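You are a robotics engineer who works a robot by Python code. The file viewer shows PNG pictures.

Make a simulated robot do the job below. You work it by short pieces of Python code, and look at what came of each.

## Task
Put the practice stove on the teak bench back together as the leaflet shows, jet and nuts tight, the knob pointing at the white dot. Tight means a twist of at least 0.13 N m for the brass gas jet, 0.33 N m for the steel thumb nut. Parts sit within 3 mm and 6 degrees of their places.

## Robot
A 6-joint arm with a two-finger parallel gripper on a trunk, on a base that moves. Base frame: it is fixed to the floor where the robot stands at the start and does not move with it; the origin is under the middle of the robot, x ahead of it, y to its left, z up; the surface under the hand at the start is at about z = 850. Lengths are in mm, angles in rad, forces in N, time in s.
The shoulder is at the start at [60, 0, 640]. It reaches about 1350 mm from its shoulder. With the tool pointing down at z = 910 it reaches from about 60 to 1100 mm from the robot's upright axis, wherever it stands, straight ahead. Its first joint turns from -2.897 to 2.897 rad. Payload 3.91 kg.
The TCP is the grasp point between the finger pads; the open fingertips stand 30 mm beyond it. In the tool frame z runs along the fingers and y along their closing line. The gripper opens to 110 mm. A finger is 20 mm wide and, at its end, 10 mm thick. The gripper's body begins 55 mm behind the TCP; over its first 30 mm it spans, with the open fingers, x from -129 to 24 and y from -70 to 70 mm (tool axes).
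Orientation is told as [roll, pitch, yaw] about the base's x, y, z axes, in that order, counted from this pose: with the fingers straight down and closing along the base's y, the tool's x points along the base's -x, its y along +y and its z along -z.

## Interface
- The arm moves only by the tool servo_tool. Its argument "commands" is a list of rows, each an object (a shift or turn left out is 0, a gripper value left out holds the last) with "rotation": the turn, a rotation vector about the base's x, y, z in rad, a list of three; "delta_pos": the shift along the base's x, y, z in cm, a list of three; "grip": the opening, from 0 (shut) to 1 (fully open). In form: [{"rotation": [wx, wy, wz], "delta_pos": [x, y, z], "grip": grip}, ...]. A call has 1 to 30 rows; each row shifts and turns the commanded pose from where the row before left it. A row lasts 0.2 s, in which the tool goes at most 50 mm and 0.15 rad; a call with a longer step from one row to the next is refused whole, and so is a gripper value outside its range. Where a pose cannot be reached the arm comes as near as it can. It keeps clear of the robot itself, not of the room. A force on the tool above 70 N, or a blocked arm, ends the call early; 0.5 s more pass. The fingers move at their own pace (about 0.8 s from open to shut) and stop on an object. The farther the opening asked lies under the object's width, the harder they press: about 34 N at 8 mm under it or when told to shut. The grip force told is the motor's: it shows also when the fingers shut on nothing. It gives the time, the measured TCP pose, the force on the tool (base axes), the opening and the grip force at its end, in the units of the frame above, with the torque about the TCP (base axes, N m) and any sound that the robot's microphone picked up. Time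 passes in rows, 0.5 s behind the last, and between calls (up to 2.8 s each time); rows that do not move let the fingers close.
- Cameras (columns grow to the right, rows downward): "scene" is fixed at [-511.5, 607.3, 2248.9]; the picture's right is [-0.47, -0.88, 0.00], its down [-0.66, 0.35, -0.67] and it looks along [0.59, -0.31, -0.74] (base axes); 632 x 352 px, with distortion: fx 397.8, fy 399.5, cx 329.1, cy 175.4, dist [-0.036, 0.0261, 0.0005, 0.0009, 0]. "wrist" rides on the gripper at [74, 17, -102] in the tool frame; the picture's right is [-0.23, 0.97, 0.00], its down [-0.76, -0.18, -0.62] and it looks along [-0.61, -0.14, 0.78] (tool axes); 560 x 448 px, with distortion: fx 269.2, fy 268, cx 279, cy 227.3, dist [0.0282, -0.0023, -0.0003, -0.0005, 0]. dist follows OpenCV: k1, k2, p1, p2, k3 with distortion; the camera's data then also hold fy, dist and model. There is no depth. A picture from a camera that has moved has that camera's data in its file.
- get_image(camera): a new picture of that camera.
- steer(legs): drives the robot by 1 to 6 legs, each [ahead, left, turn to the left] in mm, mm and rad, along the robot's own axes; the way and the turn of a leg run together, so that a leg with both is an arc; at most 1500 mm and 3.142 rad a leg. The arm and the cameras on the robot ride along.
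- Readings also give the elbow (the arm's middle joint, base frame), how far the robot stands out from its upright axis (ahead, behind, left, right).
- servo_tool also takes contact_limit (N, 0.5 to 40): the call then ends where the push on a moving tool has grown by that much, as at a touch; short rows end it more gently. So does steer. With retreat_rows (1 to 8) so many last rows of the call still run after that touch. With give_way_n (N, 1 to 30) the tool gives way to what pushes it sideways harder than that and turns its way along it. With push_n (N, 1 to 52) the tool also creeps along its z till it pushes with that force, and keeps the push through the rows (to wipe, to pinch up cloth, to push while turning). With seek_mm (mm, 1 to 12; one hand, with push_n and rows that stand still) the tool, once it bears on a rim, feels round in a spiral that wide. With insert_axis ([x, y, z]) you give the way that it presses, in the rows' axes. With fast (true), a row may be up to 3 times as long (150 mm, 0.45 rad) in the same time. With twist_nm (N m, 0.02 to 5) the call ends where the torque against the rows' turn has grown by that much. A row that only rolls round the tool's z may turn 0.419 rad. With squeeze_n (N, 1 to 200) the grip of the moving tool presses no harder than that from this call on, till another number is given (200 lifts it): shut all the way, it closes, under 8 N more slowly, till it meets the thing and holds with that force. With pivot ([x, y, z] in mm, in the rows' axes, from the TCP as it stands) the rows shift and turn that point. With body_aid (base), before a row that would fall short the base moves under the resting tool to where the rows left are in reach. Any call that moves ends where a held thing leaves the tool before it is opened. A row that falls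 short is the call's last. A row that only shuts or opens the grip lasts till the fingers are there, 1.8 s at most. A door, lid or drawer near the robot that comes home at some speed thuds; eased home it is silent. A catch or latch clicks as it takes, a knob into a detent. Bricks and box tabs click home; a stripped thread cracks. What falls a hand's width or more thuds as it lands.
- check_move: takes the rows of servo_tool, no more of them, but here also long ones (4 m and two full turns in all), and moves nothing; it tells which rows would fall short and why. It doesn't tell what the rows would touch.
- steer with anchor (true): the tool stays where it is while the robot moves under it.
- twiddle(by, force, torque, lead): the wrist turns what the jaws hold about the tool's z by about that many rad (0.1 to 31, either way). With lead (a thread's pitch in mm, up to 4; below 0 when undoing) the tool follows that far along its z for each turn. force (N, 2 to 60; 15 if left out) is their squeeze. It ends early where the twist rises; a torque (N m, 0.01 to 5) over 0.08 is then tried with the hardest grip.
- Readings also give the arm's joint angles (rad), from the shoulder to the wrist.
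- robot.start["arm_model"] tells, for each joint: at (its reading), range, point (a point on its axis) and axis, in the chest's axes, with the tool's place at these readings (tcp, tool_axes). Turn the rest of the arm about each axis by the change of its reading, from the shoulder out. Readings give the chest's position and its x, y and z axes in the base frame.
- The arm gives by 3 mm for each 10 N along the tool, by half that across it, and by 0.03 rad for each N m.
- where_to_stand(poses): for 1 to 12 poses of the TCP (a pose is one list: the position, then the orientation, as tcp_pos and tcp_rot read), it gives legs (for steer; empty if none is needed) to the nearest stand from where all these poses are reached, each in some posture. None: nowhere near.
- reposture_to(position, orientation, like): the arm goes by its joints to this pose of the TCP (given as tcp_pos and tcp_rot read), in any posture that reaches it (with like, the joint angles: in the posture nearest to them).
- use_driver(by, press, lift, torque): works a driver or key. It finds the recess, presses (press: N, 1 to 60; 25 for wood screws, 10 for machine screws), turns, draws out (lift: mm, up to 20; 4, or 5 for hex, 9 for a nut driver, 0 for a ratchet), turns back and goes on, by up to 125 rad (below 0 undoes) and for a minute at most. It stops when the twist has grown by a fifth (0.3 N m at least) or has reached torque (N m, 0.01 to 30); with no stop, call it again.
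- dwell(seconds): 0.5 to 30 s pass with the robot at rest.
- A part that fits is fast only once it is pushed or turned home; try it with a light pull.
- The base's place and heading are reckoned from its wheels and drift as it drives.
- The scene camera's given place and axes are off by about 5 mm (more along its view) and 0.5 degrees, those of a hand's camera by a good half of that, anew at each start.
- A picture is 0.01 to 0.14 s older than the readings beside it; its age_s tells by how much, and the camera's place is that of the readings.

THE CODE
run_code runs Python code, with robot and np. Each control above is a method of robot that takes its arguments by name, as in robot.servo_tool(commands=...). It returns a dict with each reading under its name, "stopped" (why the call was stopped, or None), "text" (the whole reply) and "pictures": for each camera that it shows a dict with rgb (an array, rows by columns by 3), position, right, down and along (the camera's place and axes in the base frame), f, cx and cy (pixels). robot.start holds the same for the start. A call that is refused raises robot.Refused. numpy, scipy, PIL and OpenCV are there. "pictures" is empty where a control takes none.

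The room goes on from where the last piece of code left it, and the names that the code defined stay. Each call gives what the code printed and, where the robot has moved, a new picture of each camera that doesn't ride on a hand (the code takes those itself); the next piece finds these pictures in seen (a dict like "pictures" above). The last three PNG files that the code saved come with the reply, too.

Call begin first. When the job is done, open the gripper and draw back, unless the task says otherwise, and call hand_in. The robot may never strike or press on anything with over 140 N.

Request:
begin()

```text
The code runs in /workdir/runs/start0.
clock: 0.0
tcp_pos: [467.4, -450.9, 1141.9]
tcp_rot: [0.001, 0.002, 0.001]
force: [0.8, -0.4, 0.1]
moment: [0.02, -0.03, 0.01]
width: 110.1
gripper_force: 0.1
joint angles: [0.84, 0.037, 0.0, 1.401, 0.0, 1.702, -0.84]
elbow: [104.5, -50.0, 1231.2]
robot x, y, heading: [2.3, 0.3, 0.002]
stands out: [598.0, 305.0, 305.0, 522.0]
chest position: [61.6, -1.7, 639.6]
chest axes: [[1.0, 0.0, -0.0024], [0.0, 1.0, 0.0016], [0.0024, -0.0016, 1.0]]
at 0 s; pictures: scene
```

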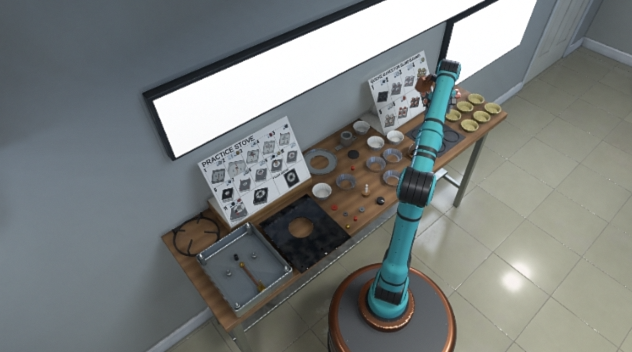

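```python
import numpy as np, cv2, json
from PIL import Image
s=robot.start
for k,v in s.items():
    if k!='pictures': print(k, v)
print({k:(v if k!='rgb' else v.shape) for k,v in s['pictures']['scene'].items()})
r=robot.get_image(camera='wrist')
print({k:(v if k!='rgb' else v.shape) for k,v in r['pictures']['wrist'].items()})
Image.fromarray(r['pictures']['wrist']['rgb']).resize((1120,896),Image.LANCZOS).save('w.png')
Image.fromarray(s['pictures']['scene']['rgb']).crop((150,40,520,340)).resize((1480,1200),Image.LANCZOS).save('s.png')
```

```text
stopped None
text clock: 0.0
tcp_pos: [467.4, -450.9, 1141.9]
tcp_rot: [0.001, 0.002, 0.001]
force: [0.8, -0.4, 0.1]
moment: [0.02, -0.03, 0.01]
width: 110.1
gripper_force: 0.1
joint angles: [0.84, 0.037, 0.0, 1.401, 0.0, 1.702, -0.84]
elbow: [104.5, -50.0, 1231.2]
robot x, y, heading: [2.3, 0.3, 0.002]
stands out: [598.0, 305.0, 305.0, 522.0]
chest position: [61.6, -1.7, 639.6]
chest axes: [[1.0, 0.0, -0.0024], [0.0, 1.0, 0.0016], [0.0024, -0.0016, 1.0]]
clock 0.0
tcp_pos [467.4, -450.9, 1141.9]
tcp_rot [0.001, 0.002, 0.001]
force [0.8, -0.4, 0.1]
moment [0.02, -0.03, 0.01]
width 110.1
gripper_force 0.1
joint angles [0.84, 0.037, 0.0, 1.401, 0.0, 1.702, -0.84]
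elbow [104.5, -50.0, 1231.2]
robot x, y, heading [2.3, 0.3, 0.002]
stands out [598.0, 305.0, 305.0, 522.0]
chest position [61.6, -1.7, 639.6]
chest axes [[1.0, 0.0, -0.0024], [0.0, 1.0, 0.0016], [0.0024, -0.0016, 1.0]]
arm_model {'at': [0.83898, 0.03648, 0.0, 1.40132, 0.00052, 1.70239, -0.83881], 'range': [[-2.86234, 2.86234], [-1.46608, 2.05949], [0.0, 0.0], [0.03491, 2.56563], [-2.86234, 2.86234], [-2.00713, 2.00713], [-3.00197, 3.00197]], 'point': [[-1.2, 0.8, -149.3], [-1.6, 1.1, 0.7], [2.3, -3.5, 178.4], [42.3, -48.5, 591.6], [154.0, -172.9, 661.1], [400.4, -447.2, 711.5], [400.6, -447.4, 641.5]], 'axis': [[0.0024, -0.0016, -1.0], [0.744, 0.6682, 0.0007], [0.0, 0.0, 0.0], [0.744, 0.6682, 0.0007], [0.6619, -0.7372, 0.1354], [0.744, 0.6682, 0.0012], [0.0037, -0.0023, -1.0]], 'slides': [False, False, False, False, False, False, False], 'tcp': [401.1, -447.7, 506.5], 'tool_axes': [[-1.0, 0.0002, -0.0037], [0.0002, 1.0, -0.0023], [0.0037, -0.0023, -1.0]]}
{'position': array([-511.5,  607.3, 2248.9]), 'right': array([-0.469 , -0.8832,  0.    ]), 'down': array([-0.6572,  0.349 , -0.668 ]), 'along': array([ 0.59  , -0.3133, -0.7441]), 'f': 397.8, 'cx': 329.1, 'cy': 175.4, 'fy': 399.5, 'dist': array([-0.036 ,  0.0261,  0.0005,  0.0009,  0.    ]), 'model': 'radial', 'age_s': 0.045, 'rgb': (352, 632, 3)}
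{'position': array([ 393.8, -434.8, 1243.5]), 'right': array([2.273e-01, 9.738e-01, 8.000e-04]), 'down': array([ 0.7637, -0.1787,  0.6204]), 'along': array([ 0.6043, -0.1405, -0.7843]), 'f': 269.2, 'cx': 279.0, 'cy': 227.3, 'fy': 268.0, 'dist': array([ 0.0282, -0.0023, -0.0003, -0.0005,  0.    ]), 'model': 'radial', 'age_s': 0.02, 'rgb': (448, 560, 3)}
at 0 s; pictures: w.png, s.png
```

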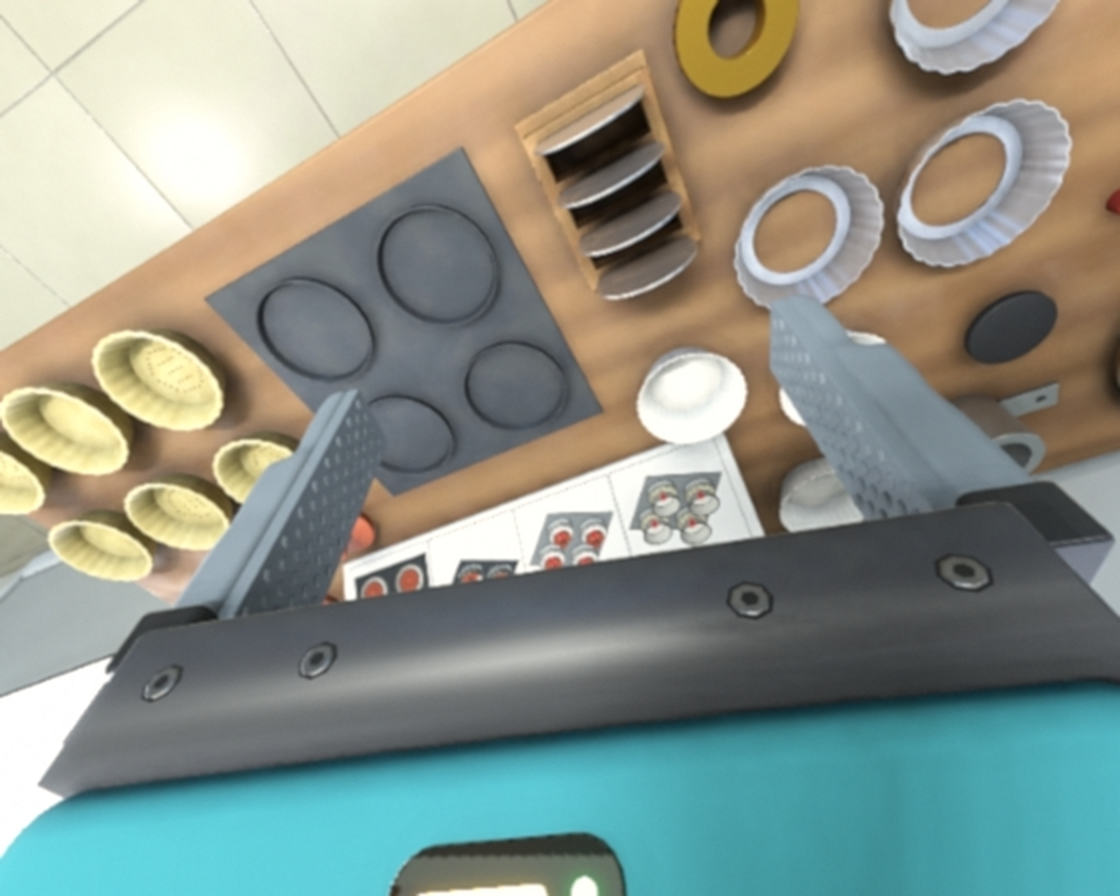

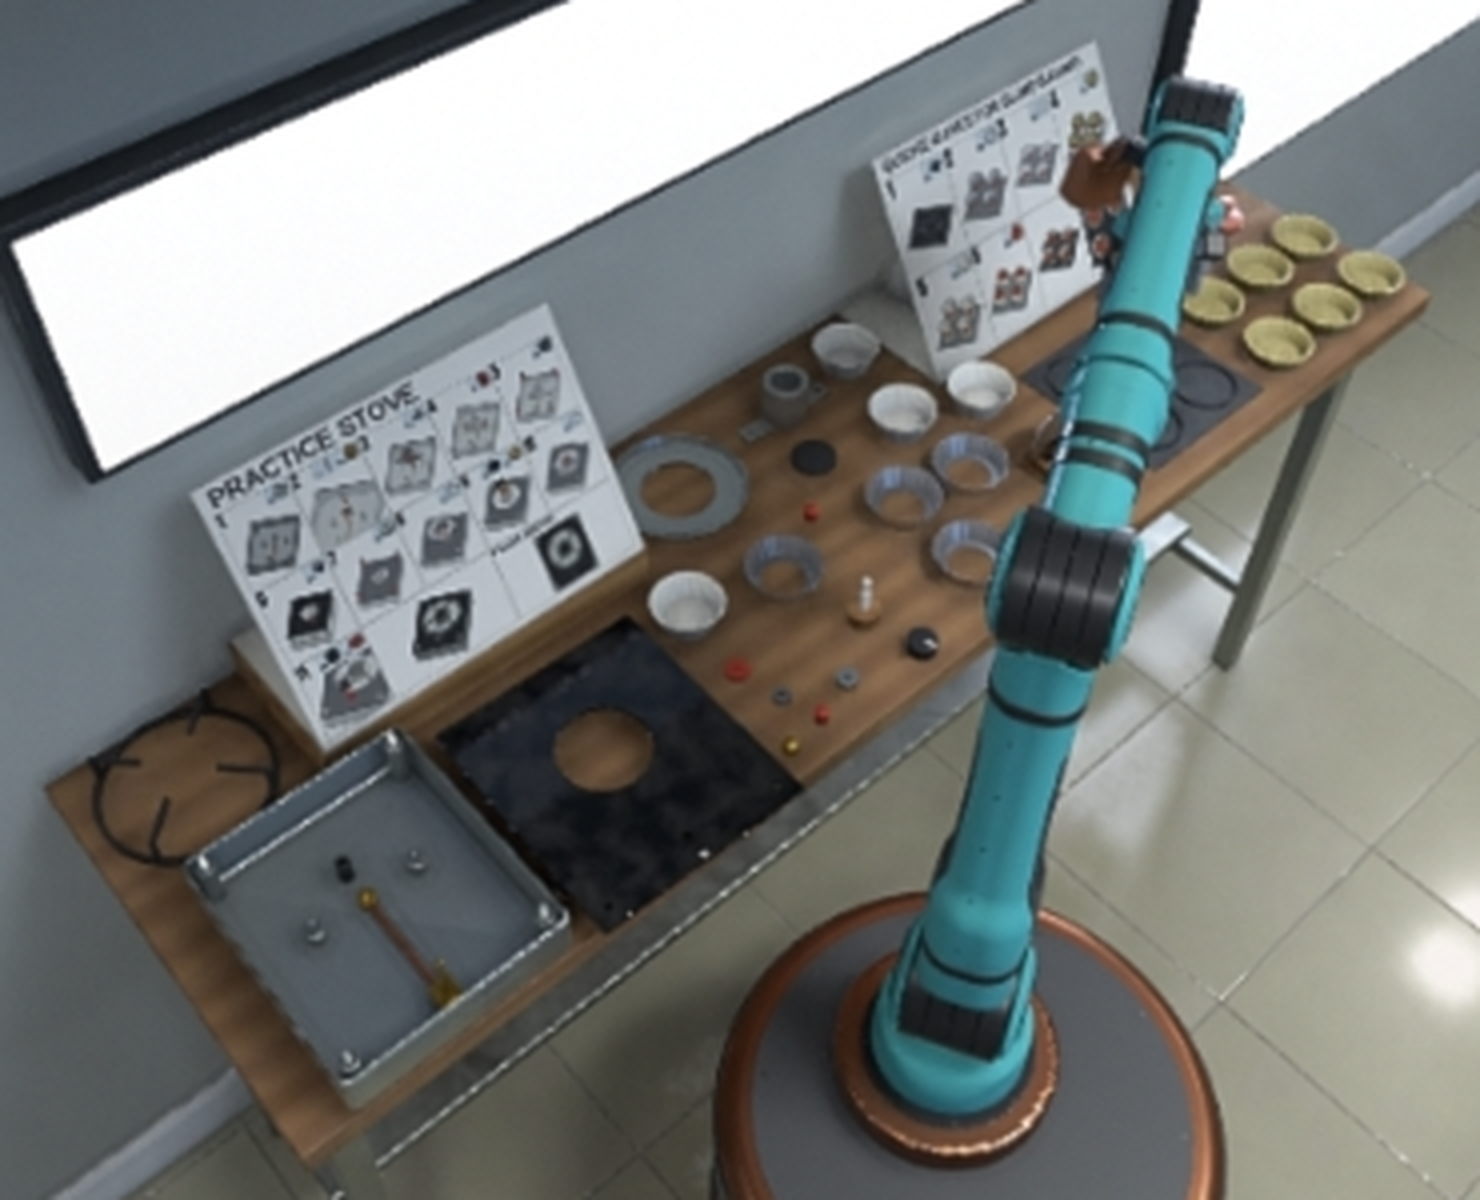

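```python
from scipy.spatial.transform import Rotation as Rot
R0=np.array([[-1,0,0],[0,1,0],[0,0,-1.]])
def rpy2R(rpy): return Rot.from_euler('xyz',rpy).as_matrix()@R0
def R2rpy(R): return Rot.from_matrix(R@R0.T).as_euler('xyz')
def Kof(c): return np.array([[c['f'],0,c['cx']],[0,c['fy'],c['cy']],[0,0,1.]])
def Rc(c): return np.array([c['right'],c['down'],c['along']])
def ray(c,uv):
    uv=np.asarray(uv,float).reshape(-1,1,2)
    n=cv2.undistortPoints(uv,Kof(c),np.asarray(c['dist'],float)).reshape(-1,2)
    d=np.c_[n,np.ones(len(n))]@Rc(c)
    return d/np.linalg.norm(d,axis=1,keepdims=True)
def onz(c,uv,z):
    d=ray(c,uv); t=(z-c['position'][2])/d[:,2]
    return (c['position']+d*t[:,None]).squeeze()
def proj(c,P):
    P=np.asarray(P,float).reshape(-1,3)
    q=(P-c['position'])@Rc(c).T
    uv,_=cv2.projectPoints(q,np.zeros(3),np.zeros(3),Kof(c),np.asarray(c['dist'],float))
    return uv.reshape(-1,2).squeeze()
sc0=s['pictures']['scene']
def s2(u,v): return (150+(u+.5)/4-.5,40+(v+.5)/4-.5)
for n,(u,v,z) in dict(tFL=(310,1165,850),tBL=(48,790,850),tFR=(1430,295,850),tB=(838,315,850),lBL=(325,750,880),lBR=(645,548,880),pFL=(610,932,850),pFR=(802,785,850),pBR=(630,617,850),pBL=(438,738,850),jet=(791,746,855),ign=(864,612,855),knob=(921,643,860),cap=(813,457,855),burner=(785,400,870),tray=(680,487,855),grate=(185,785,860),bFL=(355,1105,850),holder=(367,898,870)).items():
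    print(n,onz(sc0,s2(u,v),z).round(0))
# leaflet top
for z in (1000,1050,1100,1150): print(z,onz(sc0,s2(190,492),z).round(0),onz(sc0,s2(547,303),z).round(0))
```

```text
tFL [120. 679. 850.]
tBL [621. 798. 850.]
tFR [  542. -1067.   850.]
tB [ 887. -320.  850.]
lBL [511. 526. 880.]
lBR [607. 109. 880.]
pFL [201. 348. 850.]
pFR [259.  99. 850.]
pBR [545. 159. 850.]
pBL [492. 412. 850.]
jet [304.  87. 855.]
ign [424. -77. 855.]
knob [ 353. -107.  860.]
cap [ 664. -150.  855.]
burner [ 756. -162.  870.]
tray [696.  18. 855.]
grate [553. 668. 860.]
bFL [153. 626. 850.]
holder [334. 546. 870.]
1000 [ 815.  555. 1000.] [ 923.   82. 1000.]
1050 [ 762.  557. 1050.] [ 866.  103. 1050.]
1100 [ 709.  559. 1100.] [ 808.  124. 1100.]
1150 [ 656.  561. 1150.] [ 751.  145. 1150.]
at 0 s; pictures: none, as the robot has not moved
```

```python
last=r
def upd(r):
    global last
    last=r; return r
def P(): return np.array(last['tcp_pos'],float)
def RR(): return rpy2R(last['tcp_rot'])
def brief(r=None):
    r=r or last
    print('t',r['clock'],'pos',r['tcp_pos'],'rot',r['tcp_rot'],'F',r['force'],'M',r['moment'],'w',r['width'],'gf',r['gripper_force'],'stop',r['stopped'], {k:v for k,v in r.items() if 'sound' in k})
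def mkrows(p0,Ra,p1,Rb,step=30,rstep=0.12,grip=None):
    dp=np.asarray(p1,float)-p0
    rv=Rot.from_matrix(Rb@Ra.T).as_rotvec()
    n=int(max(1,np.ceil(np.linalg.norm(dp)/step),np.ceil(np.linalg.norm(rv)/rstep)))
    rows=[]
    for i in range(n):
        row={'delta_pos':(dp/n/10).tolist(),'rotation':(rv/n).tolist()}
        if grip is not None: row['grip']=grip
        rows.append(row)
    return rows
def goto(p,R=None,step=30,rstep=0.12,grip=None,quiet=False,**kw):
    Rb=RR() if R is None else (rpy2R(R) if np.ndim(R)==1 else R)
    rows=mkrows(P(),RR(),p,Rb,step,rstep,grip)
    for i in range(0,len(rows),30):
        r=upd(robot.servo_tool(commands=rows[i:i+30],**kw))
        if r['stopped']: break
    if not quiet or r['stopped']: brief()
    return r
IM={}
def shot(name,scale=2,save=True):
    r=upd(robot.get_image(camera='wrist')) if False else robot.get_image(camera='wrist')
    c=r['pictures']['wrist']; c['tcp']=P(); c['R']=RR(); IM[name]=c
    if save:
        im=Image.fromarray(c['rgb']).rotate(180)
        im.resize((int(560*scale),int(448*scale)),Image.BICUBIC).save(name+'.png')
    return c
print(r.keys())
last=robot.start
YAW=0.237
goto([400,-300,1250],[0,0,YAW])
goto([400,-50,1250],[0,0,YAW]); shot('o1')
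goto([330,250,1250],[0,0,YAW]); shot('o2')
goto([280,500,1250],[0,0,YAW]); shot('o3')
print(last['text'])
```

```text
dict_keys(['stopped', 'text', 'taken', 'pictures'])
t 2.6 pos [398.5, -299.2, 1250.6] rot [-0.008, -0.002, 0.229] F [-1.5, -0.2, -0.1] M [0.01, 0.0, -0.01] w 110.1 gf 0.1 stop None {}
t 5.7 pos [400.3, -50.1, 1250.3] rot [0.007, 0.002, 0.239] F [0.1, 0.3, -0.5] M [0.03, 0.02, 0.01] w 110.1 gf 0.0 stop None {}
t 8.5 pos [329.6, 250.4, 1250.2] rot [-0.003, -0.001, 0.24] F [0.1, 0.0, 0.7] M [0.01, -0.02, 0.01] w 110.1 gf 0.1 stop None {}
t 11.1 pos [280.0, 502.1, 1248.7] rot [0.001, -0.003, 0.238] F [0.1, 0.3, 0.6] M [-0.03, 0.05, 0.0] w 110.1 gf 0.1 stop None {}
clock: 11.1
tcp_pos: [280.0, 502.1, 1248.7]
tcp_rot: [0.001, -0.003, 0.238]
force: [0.1, 0.3, 0.6]
moment: [-0.03, 0.05, 0.0]
width: 110.1
gripper_force: 0.1
joint angles: [-1.161, -0.007, 0.0, 1.244, -0.003, 1.902, 0.92]
elbow: [75.8, 37.7, 1235.6]
joints allow a turn about the tool's z of: [1.571, -3.491]
robot x, y, heading: [2.3, 0.3, 0.002]
stands out: [412.0, 305.0, 580.0, 305.0]
chest position: [60.5, 0.9, 639.9]
chest axes: [[1.0, 0.0, -0.0018], [0.0, 1.0, -0.0018], [0.0018, 0.0018, 1.0]]
at 11 s; pictures: scene, o1.png, o2.png, o3.png
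```

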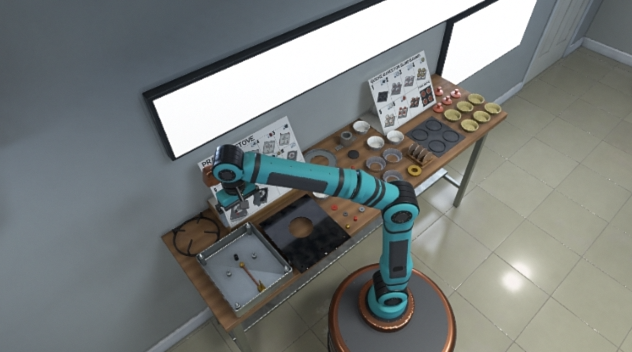

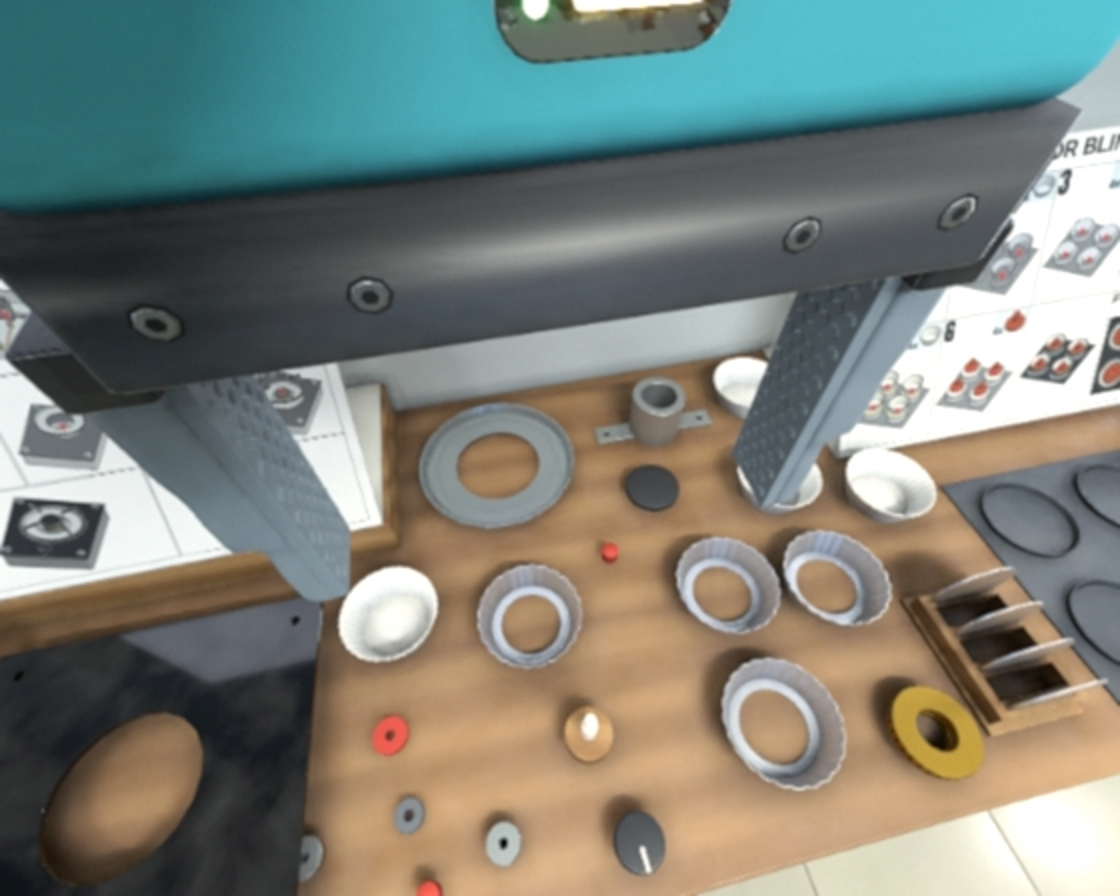

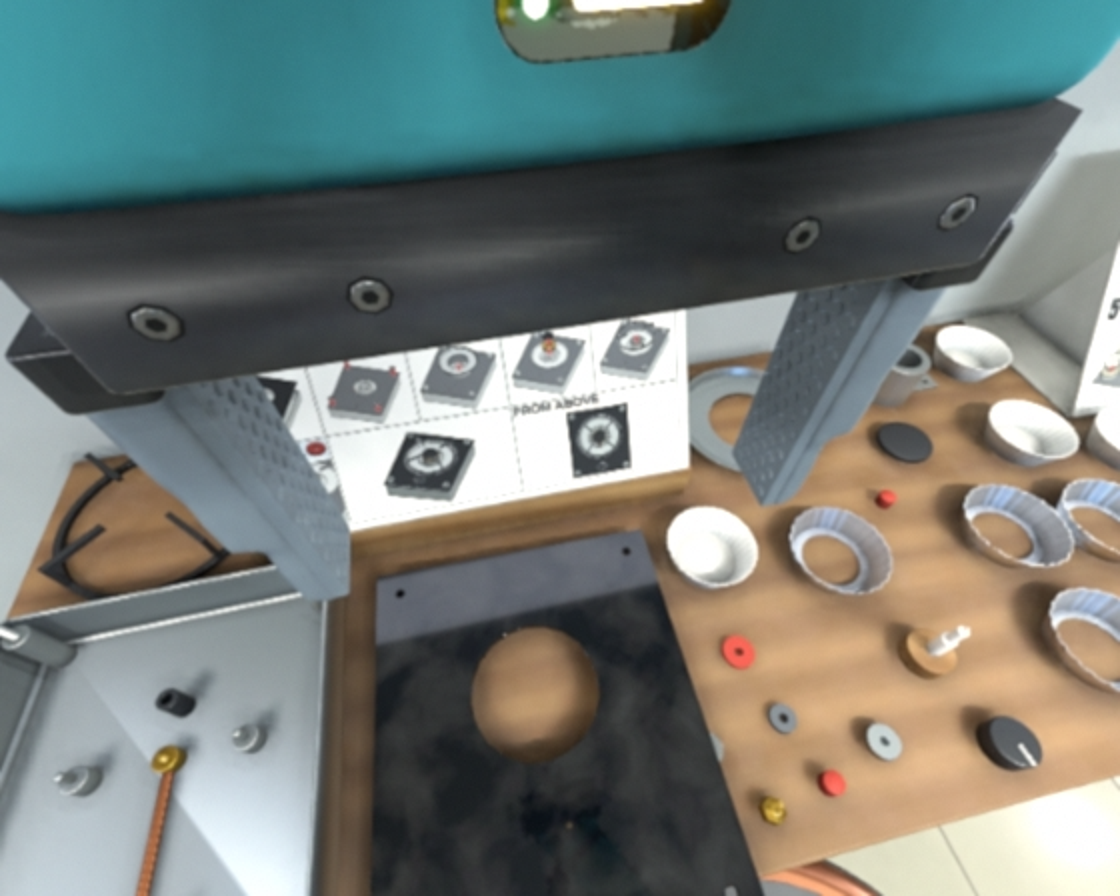

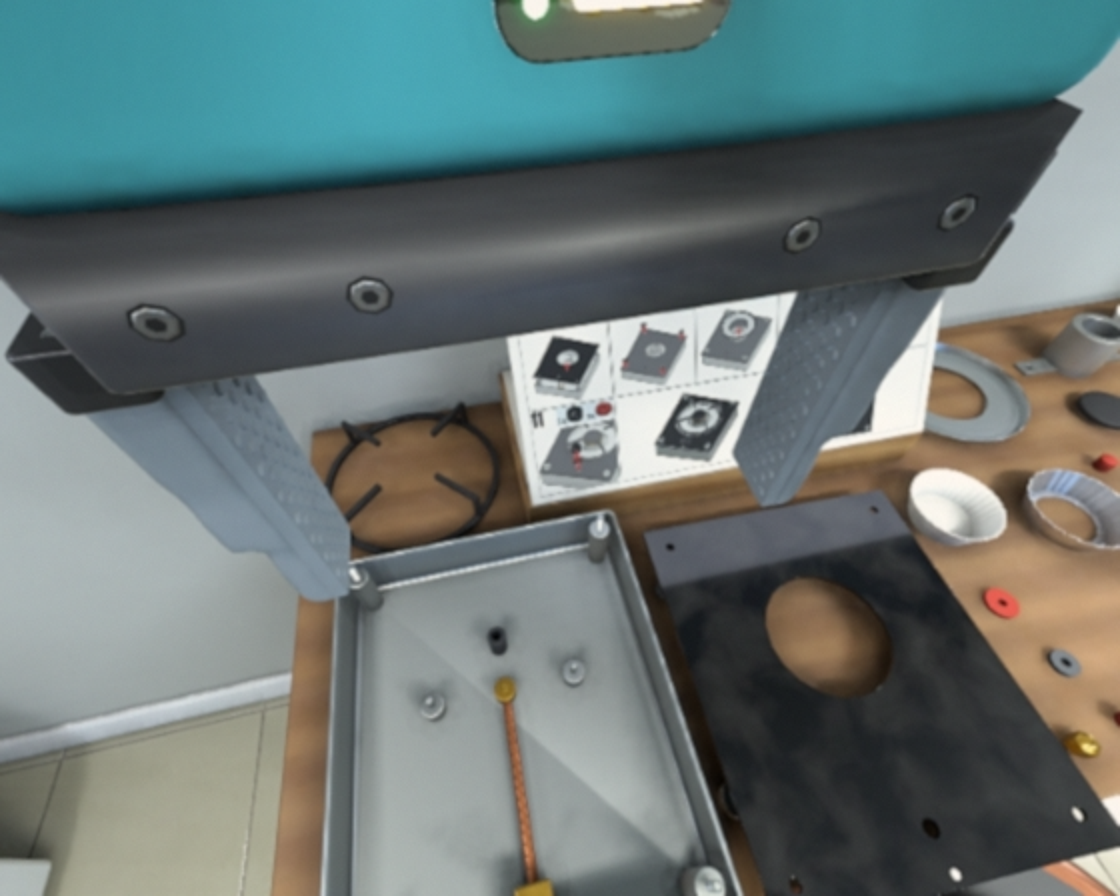

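```python
def d2p(u,v,scale=2): return (559-((u+.5)/scale-.5),447-((v+.5)/scale-.5))
def p2d(uv,scale=2):
    uv=np.asarray(uv,float); return (np.array([559,447])-uv+.5)*scale-.5
def tri(obs,verbose=True):
    A=np.zeros((3,3));b=np.zeros(3)
    for c,uv in obs:
        d=ray(c,uv)[0];M=np.eye(3)-np.outer(d,d);A+=M;b+=M@c['position']
    X=np.linalg.solve(A,b)
    if verbose: print(X.round(1),'res',[np.round(proj(c,X)-np.array(uv),1).tolist() for c,uv in obs])
    return X
def W(n,u,v): return (IM[n],d2p(u,v))
tri([W('o3',925,431),W('o2',690,468),W('o1',383,525),(sc0,s2(645,548))])
tri([W('o3',531,503),(sc0,s2(325,750))])
tri([W('o3',506,335),(sc0,s2(250,607))])
print('plate corners')
tri([W('o3',883,492),W('o2',641,533),W('o1',322,600),(sc0,s2(630,617))])
tri([W('o3',645,533),W('o2',377,578),(sc0,s2(438,738))])
tri([W('o3',1001,602),W('o2',738,652),W('o1',390,735),(sc0,s2(737,670))])
tri([W('o3',1063,662),W('o2',782,717),W('o1',409,815),(sc0,s2(782,697))])
```

```text
[575.8 119.7 908.1] res [[-0.2, 0.7], [0.1, 1.2], [0.3, 1.2], [0.6, 1.2]]
[450.9 529.4 957.9] res [[0.9, 1.1], [0.5, 0.3]]
[ 598.5  550.6 1022.4] res [[-2.4, 2.8], [-0.6, 1.6]]
plate corners
[516.1 170.  879.1] res [[-0.7, 0.2], [-0.3, 1.0], [0.6, 1.9], [0.4, 1.2]]
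[463.1 418.7 885. ] res [[-1.1, 0.9], [0.5, 0.8], [0.0, 0.8]]
[410.1  91.7 858.6] res [[-1.2, 0.7], [0.3, 1.5], [0.8, 1.1], [0.5, 1.1]]
[357.6  66.  858. ] res [[-1.4, 0.7], [0.2, 0.8], [0.6, 1.1], [0.3, 0.8]]
at 11 s; pictures: none, as the robot has not moved
```

```python
YAW=0.235
U=np.array([np.cos(YAW),np.sin(YAW),0]);V=np.array([-np.sin(YAW),np.cos(YAW),0]);Z=np.array([0,0,1.])
def B(u,v,z): return U*u+V*v+Z*z
def toB(p): p=np.asarray(p); return np.stack([p@U,p@V,p@Z],-1)
CAM=np.array([74,17,-102.])
def lookpose(T,D,rpy,alpha=24,side=0):
    R=rpy2R(rpy); a=np.radians(alpha)
    d=np.array([-np.sin(a),-0.10+side,np.cos(a)]); d/=np.linalg.norm(d)
    cam=np.asarray(T)-D*(R@d)
    return cam-R@CAM,R
Lup=U*0.5+Z*0.866
L0=B(588,402,908)
def LP(a,b): return L0-V*a+Lup*b
p,R=lookpose(LP(210,150),380,[0,-0.62,YAW]); print(p)
goto(p+[0,0,60],R); goto(p,R); shot('L0')
p,R=lookpose(LP(110,215),240,[0,-0.62,YAW]); print(p)
goto(p,R); shot('L1')
p,R=lookpose(LP(310,215),240,[0,-0.62,YAW]); print(p)
goto(p,R); shot('L2')
```

```text
[ 394.51798653  313.2829472  1189.65544937]
t 13.2 pos [394.9, 310.9, 1250.4] rot [0.001, -0.616, 0.238] F [0.4, 0.3, 0.4] M [-0.03, -0.01, -0.01] w 110.1 gf 0.0 stop None {}
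t 14.2 pos [394.4, 312.7, 1189.2] rot [-0.001, -0.616, 0.238] F [-0.7, -0.4, -0.2] M [-0.02, 0.01, -0.03] w 110.1 gf 0.1 stop None {}
[ 522.8424205   432.50887399 1175.29170461]
t 15.9 pos [521.0, 435.1, 1175.9] rot [0.0, -0.626, 0.237] F [-1.1, -1.3, -0.4] M [-0.01, -0.03, 0.01] w 110.1 gf 0.1 stop None {}
[ 569.4110176   238.00600572 1175.29170461]
t 17.8 pos [569.8, 234.2, 1174.4] rot [0.008, -0.624, 0.229] F [0.9, -0.5, 0.7] M [0.0, -0.04, 0.02] w 110.1 gf 0.0 stop None {}
at 18 s; pictures: scene, L0.png, L1.png, L2.png
```

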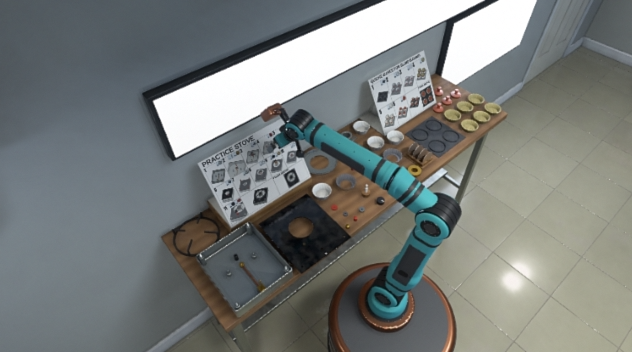

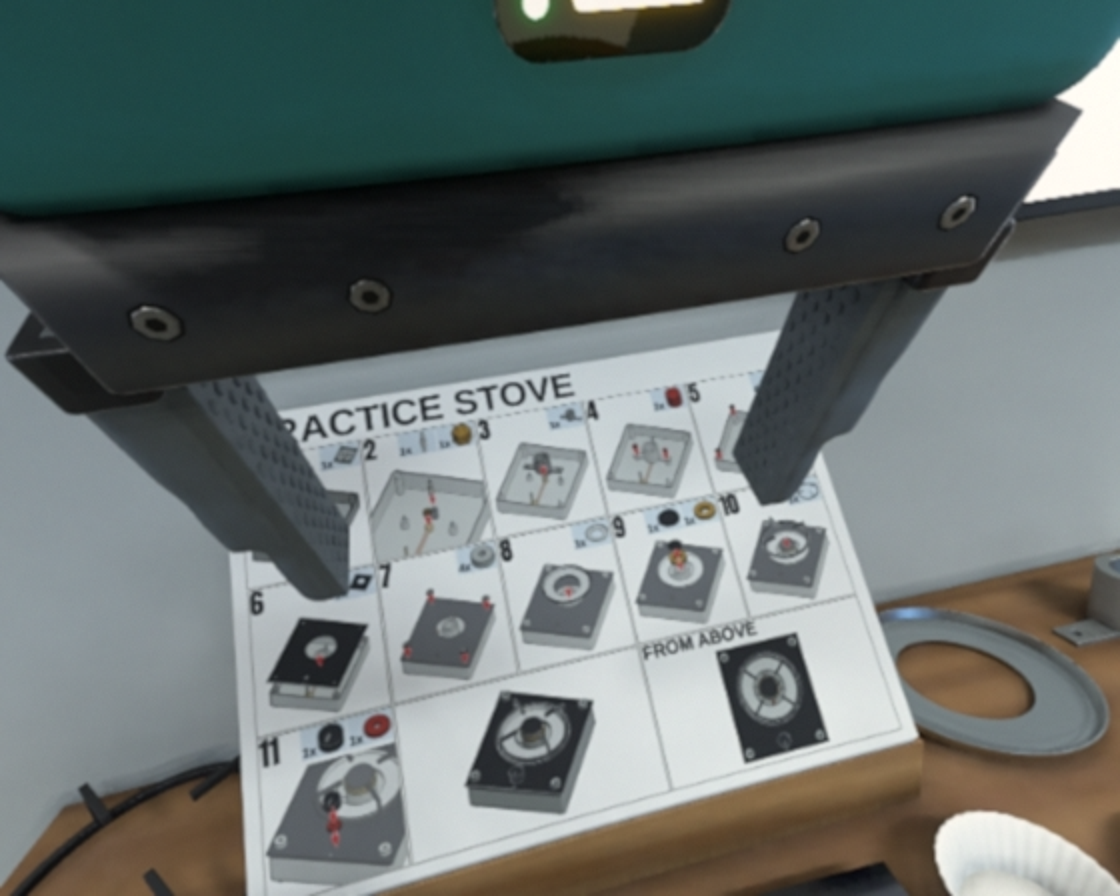

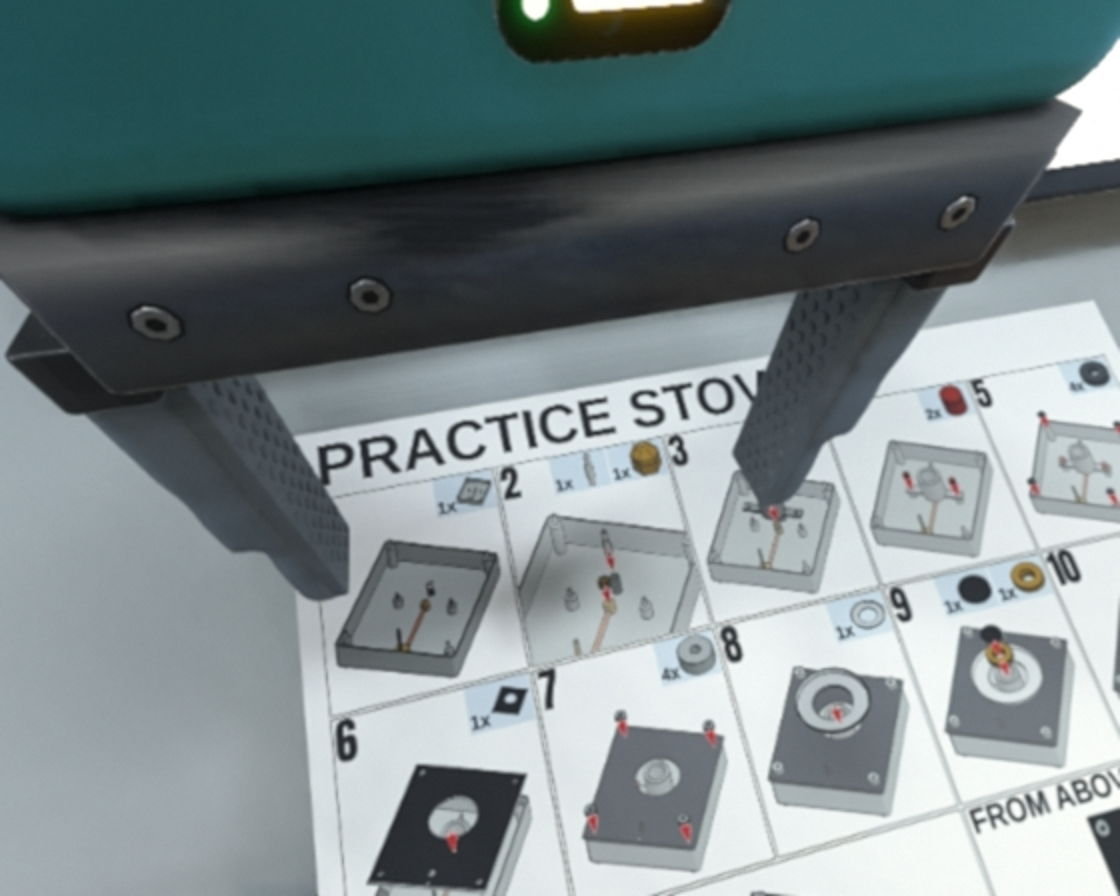

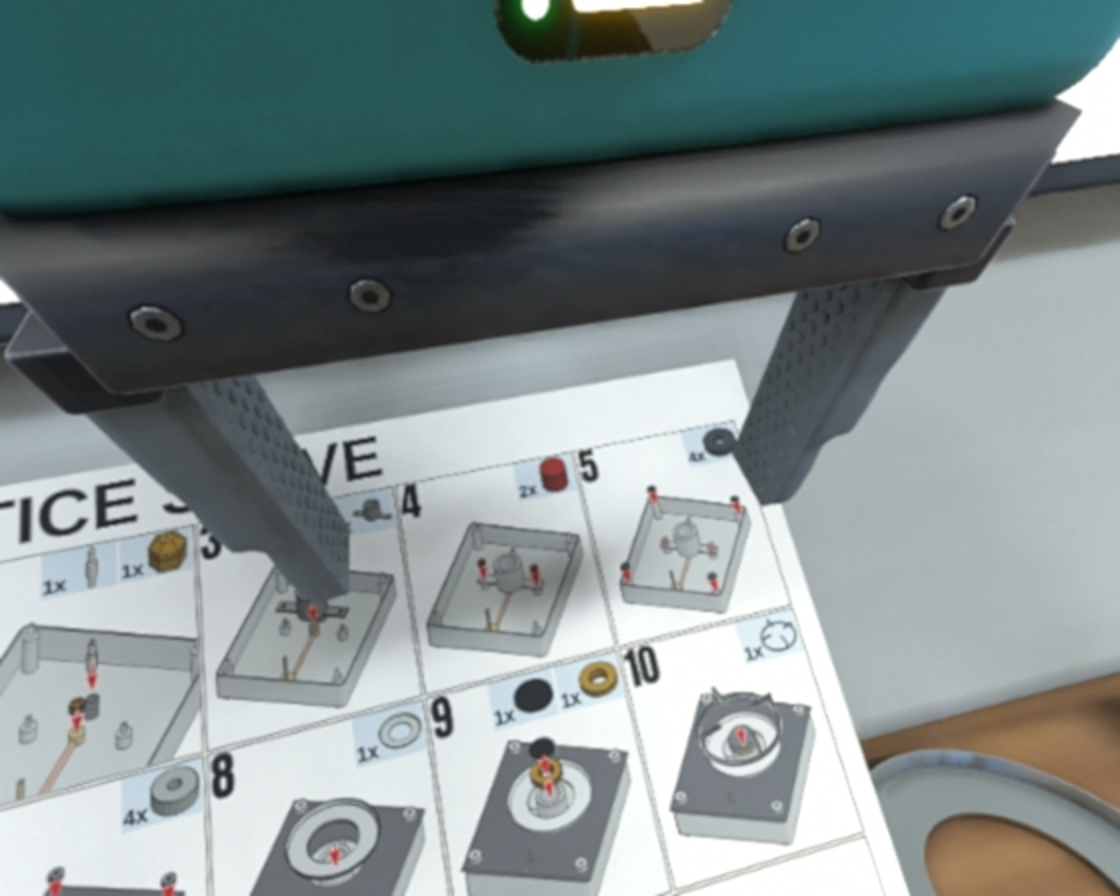

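```python
a=tri([W('L1',1093,301),W('L2',735,359)])
b=tri([W('L0',919,738),W('o3',925,431),W('o2',690,468),W('o1',383,525)])
c=tri([W('L0',461,434),W('L1',645,457),W('L2',166,550)])
d=tri([W('L0',705,510),W('L1',1027,575),W('L2',597,678)])
e=tri([W('L0',377,726),W('o3',604,408),W('o2',316,449)])
f=tri([W('L0',673,396),W('L1',953,399),W('L2',553,474)])
pts=np.array([a,b,c,d,e,f]); print(toB(pts).round(1))
m=pts.mean(0);uu,ss,vt=np.linalg.svd(pts-m);n=vt[2]*np.sign(vt[2][2]);print(n,toB(n),ss)
Lr=np.cross(Z,n);Lr/=np.linalg.norm(Lr); Lup=np.cross(n,Lr);print(Lr,Lup)
L0=b-Lr*420
def LP(a,b): return L0+Lr*a+Lup*b
print([( (q-L0)@Lr,(q-L0)@Lup) for q in pts])
def warp(c,O,ex,ey,xr,yr,ppm):
    xs=np.arange(xr[0],xr[1],1/ppm);ys=np.arange(yr[1],yr[0],-1/ppm)
    X,Y=np.meshgrid(xs,ys);Pw=O+X[...,None]*ex+Y[...,None]*ey
    q=(Pw-c['position'])@Rc(c).T
    x=q[...,0]/q[...,2];y=q[...,1]/q[...,2];k=c['dist'];r2=x*x+y*y
    g=1+k[0]*r2+k[1]*r2*r2
    xd=x*g+2*k[2]*x*y+k[3]*(r2+2*x*x);yd=y*g+k[2]*(r2+2*y*y)+2*k[3]*x*y
    mu=(c['f']*xd+c['cx']).astype(np.float32);mv=(c['fy']*yd+c['cy']).astype(np.float32)
    mu[(q[...,2]<=0)|(r2>3)]=-10
    return cv2.remap(c['rgb'],mu,mv,cv2.INTER_CUBIC)
```

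```text
[ 721.5  155.3 1167.3] res [[0.0, 0.8], [-0.1, -0.8]]
[574.9 119.6 905.6] res [[-0.6, 0.4], [0.2, -0.4], [0.2, 0.1], [-0.0, 0.1]]
[ 642.9  405.7 1132.8] res [[-0.3, 1.2], [0.7, -0.3], [-0.0, -1.7]]
[ 637.2  238.2 1056.7] res [[0.2, 1.1], [0.6, -0.5], [-0.9, -1.5]]
[538.7 463.5 978.6] res [[-0.5, 0.9], [0.1, -0.6], [0.3, 0.1]]
[ 678.9  248.8 1133.3] res [[-0.2, 0.7], [0.4, 0.0], [0.0, -1.1]]
[[ 737.8  -17.  1167.3]
 [ 586.9  -17.6  905.6]
 [ 719.7  244.8 1132.8]
 [ 675.1   83.3 1056.7]
 [ 631.8  325.3  978.6]
 [ 718.2   83.8 1133.3]]
[-0.84474262 -0.19532539  0.49825485] [-0.86700446  0.00673565  0.49825485] [313.89456255 263.65670903   0.6925099 ]
[ 0.22528085 -0.97429387  0.        ] [0.48544665 0.11224728 0.86703062]
[(np.float64(418.2282928971353), np.float64(302.1001886328553)), (np.float64(420.00000000000006), np.float64(-2.1751304915879117e-16)), (np.float64(156.58246259505992), np.float64(262.13433583166534)), (np.float64(318.4299085806452), np.float64(174.5872334151456)), (np.float64(76.75795089708541), np.float64(84.3122678395815)), (np.float64(317.57823494337185), np.float64(262.4707975296213))]
at 18 s; pictures: none, as the robot has not moved
```

```python
def leafshot(name,a,b,D=205,w=95,h=55,ppm=4):
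    p,R=lookpose(LP(a,b),D,[0,-0.70,YAW],alpha=20)
    tip=[p+R@np.array([x,y,30]) for x in(-10,10) for y in(-65,65)]+[p+R@np.array([-129,y,-55]) for y in(-70,70)]
    print('clear',min((t-L0)@n for t in tip).round(0),'zmin',min(t[2] for t in tip).round(0))
    goto(p,R,quiet=True); robot.dwell(seconds=0.5); c=shot(name,save=False)
    return warp(c,L0,Lr,Lup,(a-w,a+w),(b-h,b+h),ppm)
ims=[]
for a in (335,210,90): ims.append(leafshot(f'La{a}',a,228))
for a in (90,210,335): ims.append(leafshot(f'Lb{a}',a,140))
Image.fromarray(np.vstack([np.hstack([ims[2],ims[1]]),np.hstack([ims[0],ims[3]]),np.hstack([ims[4],ims[5]])])).save('leaf1.png')
ims=[]
for a in (335,190,70): ims.append(leafshot(f'Lc{a}',a,55,w=70,h=55,ppm=6))
Image.fromarray(np.vstack([np.hstack([ims[2],ims[1]]),np.hstack([ims[0],ims[0]*0])])).save('leaf2.png')
brief()
```

```text
clear 51.0 zmin 1145.0
clear 51.0 zmin 1145.0
clear 51.0 zmin 1145.0
clear 51.0 zmin 1069.0
clear 51.0 zmin 1069.0
clear 51.0 zmin 1069.0
clear 51.0 zmin 995.0
clear 51.0 zmin 995.0
clear 51.0 zmin 995.0
t 36.0 pos [469.1, 457.8, 1024.7] rot [-0.004, -0.71, 0.24] F [0.6, 0.4, 0.3] M [-0.01, 0.02, -0.03] w 110.1 gf 0.1 stop None {}
at 36 s; pictures: scene, leaf1.png, leaf2.png
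```

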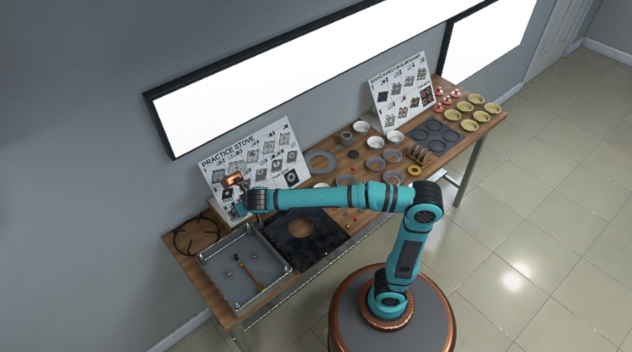

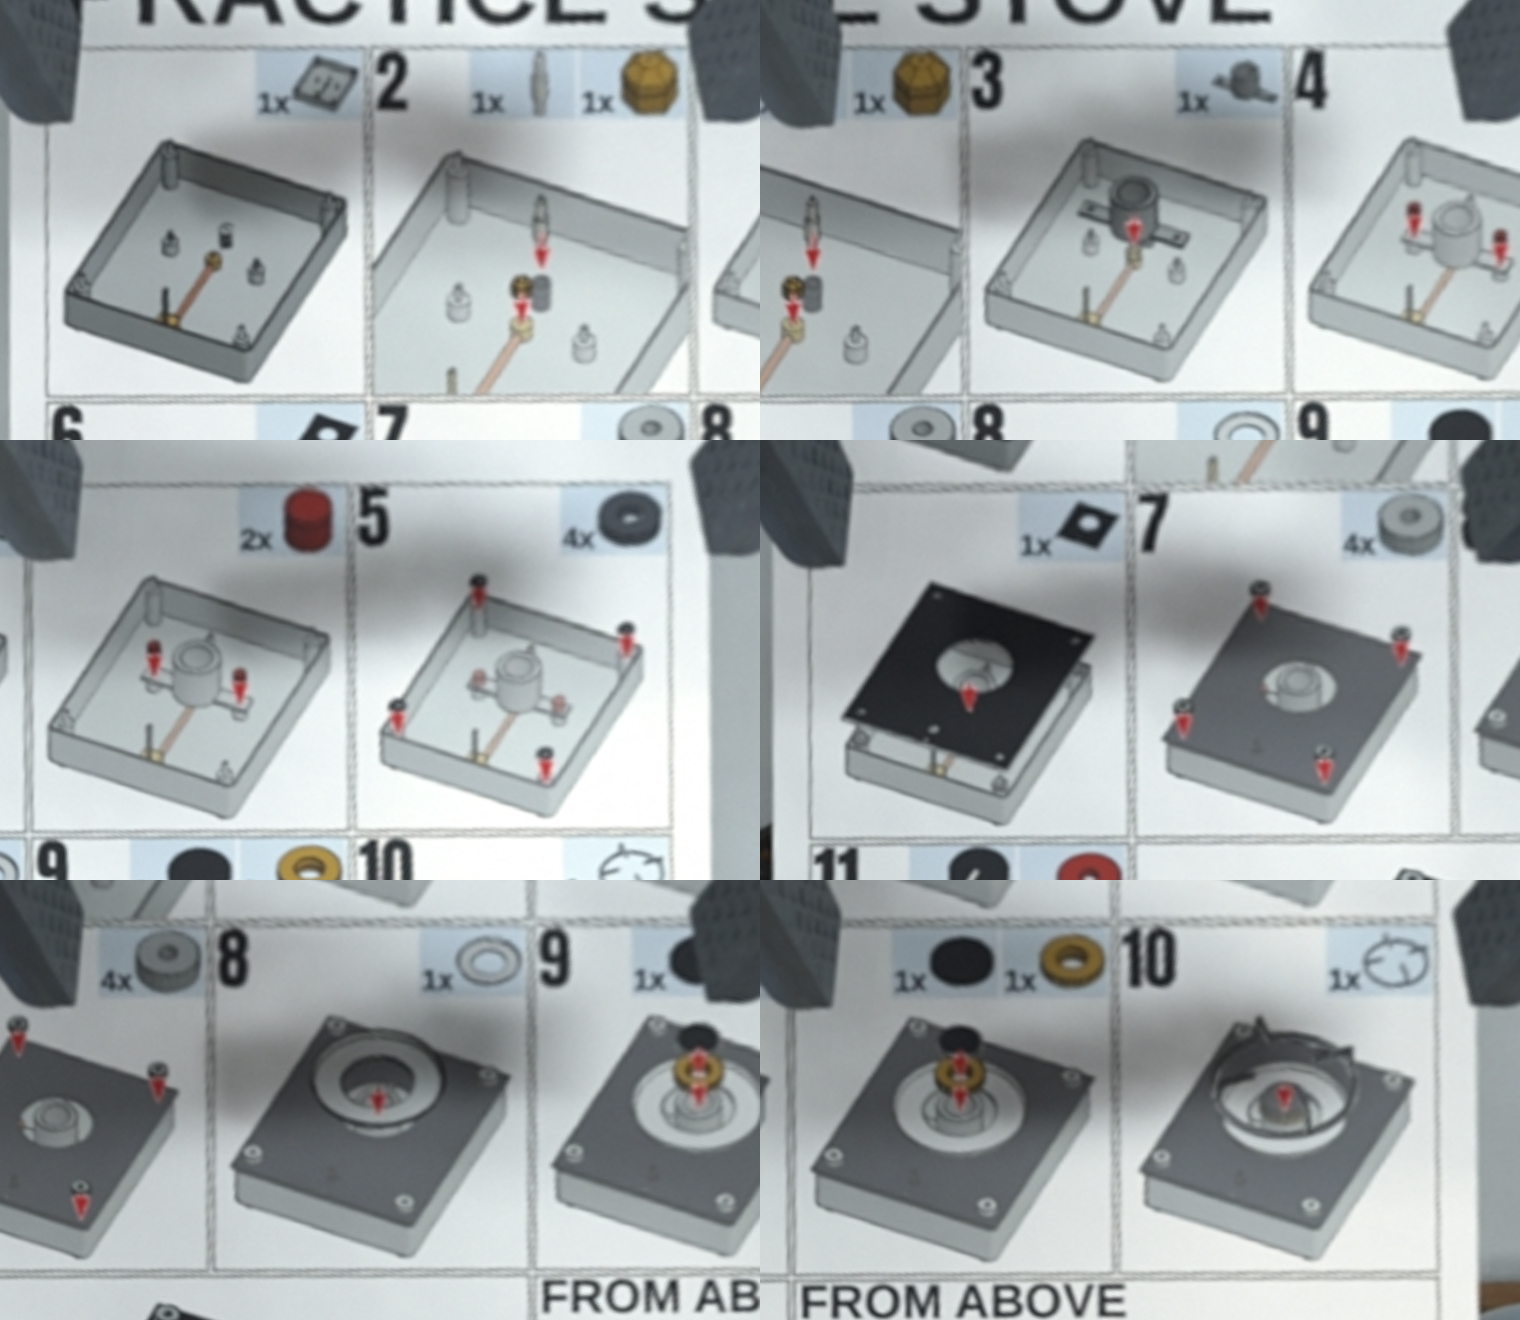

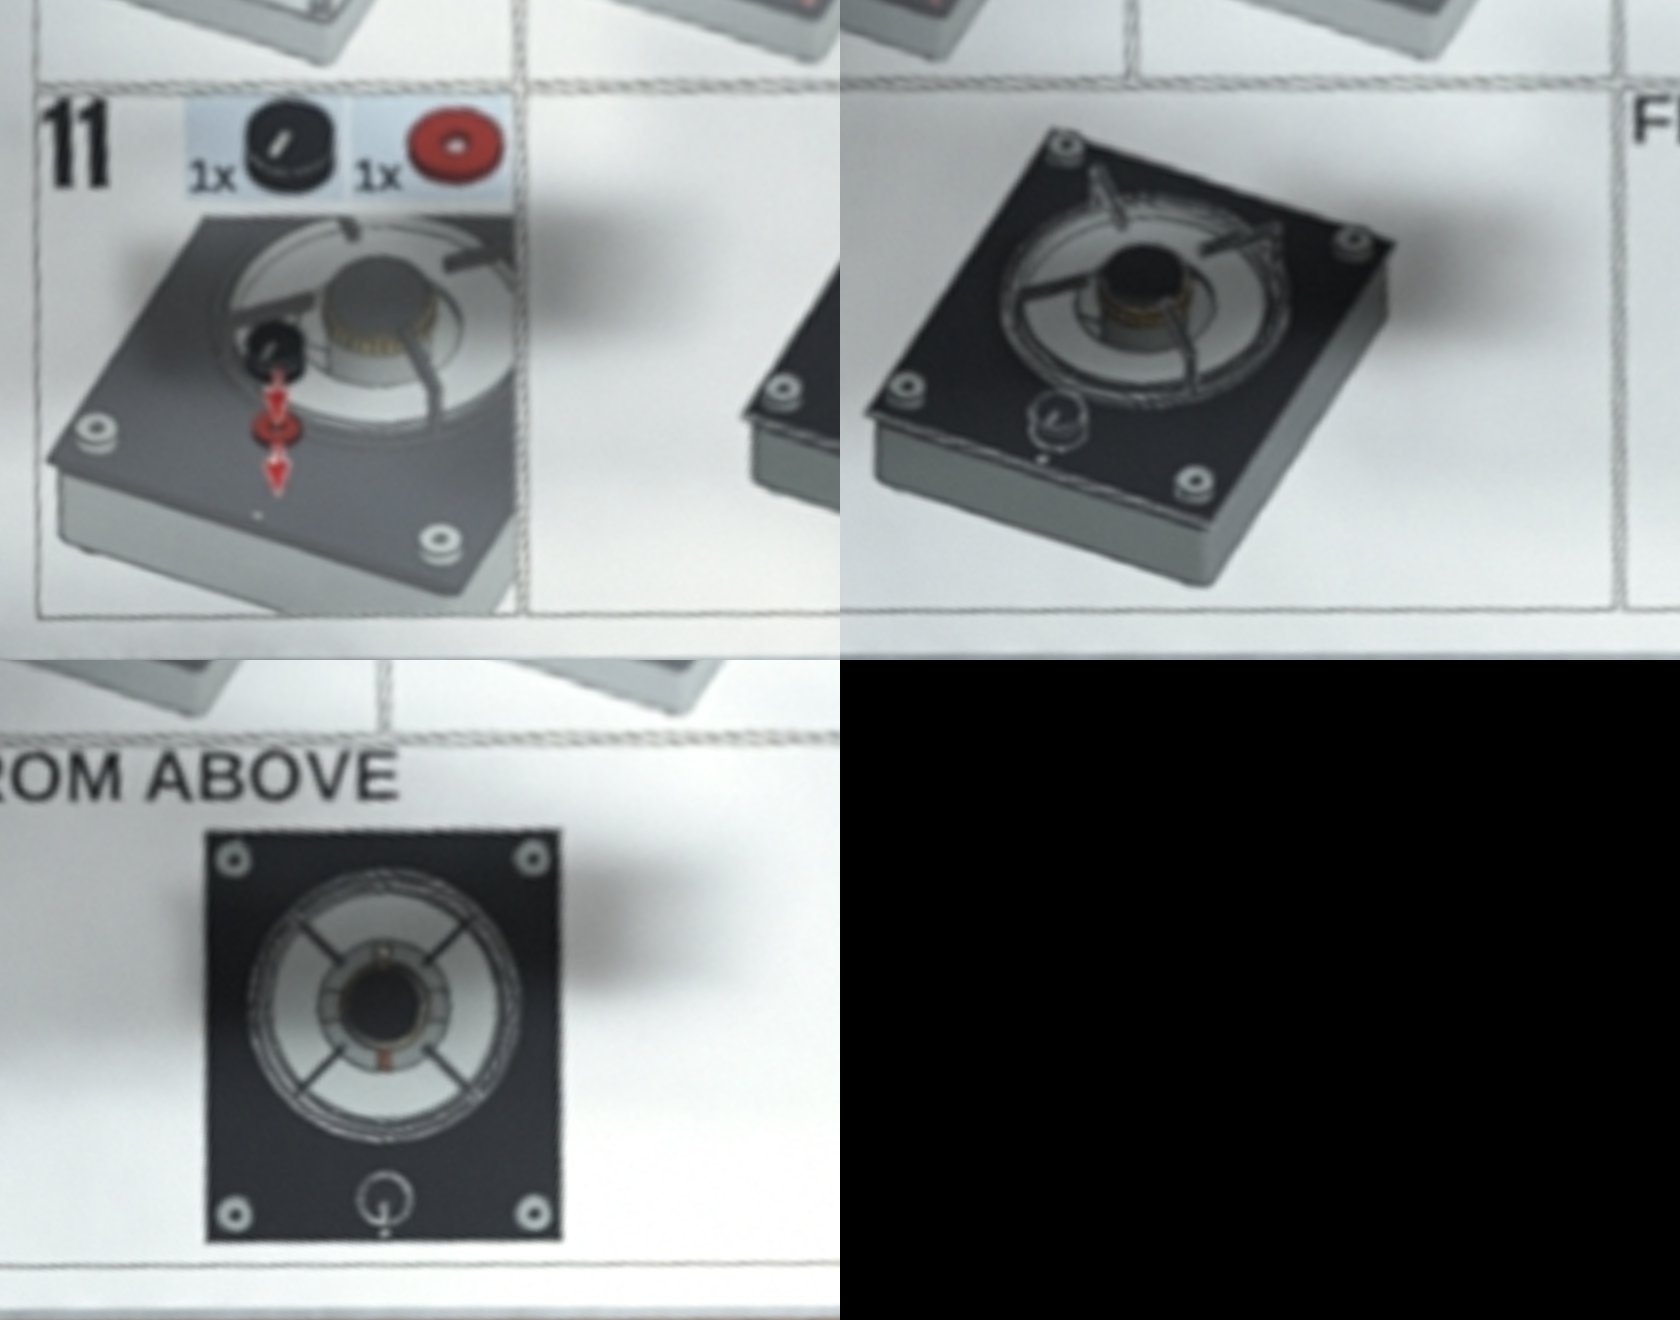

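```python
goto(P()+B(-80,0,60))
p,R=lookpose(B(420,540,870),330,[0,-0.2,YAW],alpha=15); print(toB(p))
goto(p,R); shot('p1')
p,R=lookpose(B(420,270,860),330,[0,-0.2,YAW],alpha=15); print(toB(p))
goto(p,R); shot('p2')
p,R=lookpose(B(380,20,860),300,[0,-0.2,YAW],alpha=15); print(toB(p))
goto(p,R); shot('p3')
```

```text
t 37.8 pos [392.6, 439.1, 1084.9] rot [-0.004, -0.71, 0.24] F [-0.2, -0.2, -0.4] M [0.02, -0.03, 0.03] w 110.1 gf 0.2 stop None {}
[ 366.48419181  555.83622728 1078.70179075]
t 40.2 pos [225.8, 623.7, 1079.7] rot [0.001, -0.197, 0.233] F [-0.2, 0.3, 0.6] M [0.04, -0.01, 0.01] w 110.1 gf 0.1 stop None {}
[ 366.48419181  285.83622728 1068.70179075]
t 42.5 pos [289.3, 365.1, 1067.8] rot [0.001, -0.199, 0.234] F [0.0, -0.4, 0.3] M [-0.02, 0.02, 0.03] w 110.1 gf 0.1 stop None {}
[ 339.78464697   32.85111571 1041.97751337]
t 45.6 pos [323.5, 109.8, 1042.7] rot [-0.001, -0.199, 0.234] F [0.0, 0.2, -0.1] M [-0.04, -0.01, 0.0] w 110.1 gf 0.1 stop None {}
at 46 s; pictures: scene, p1.png, p2.png, p3.png
```

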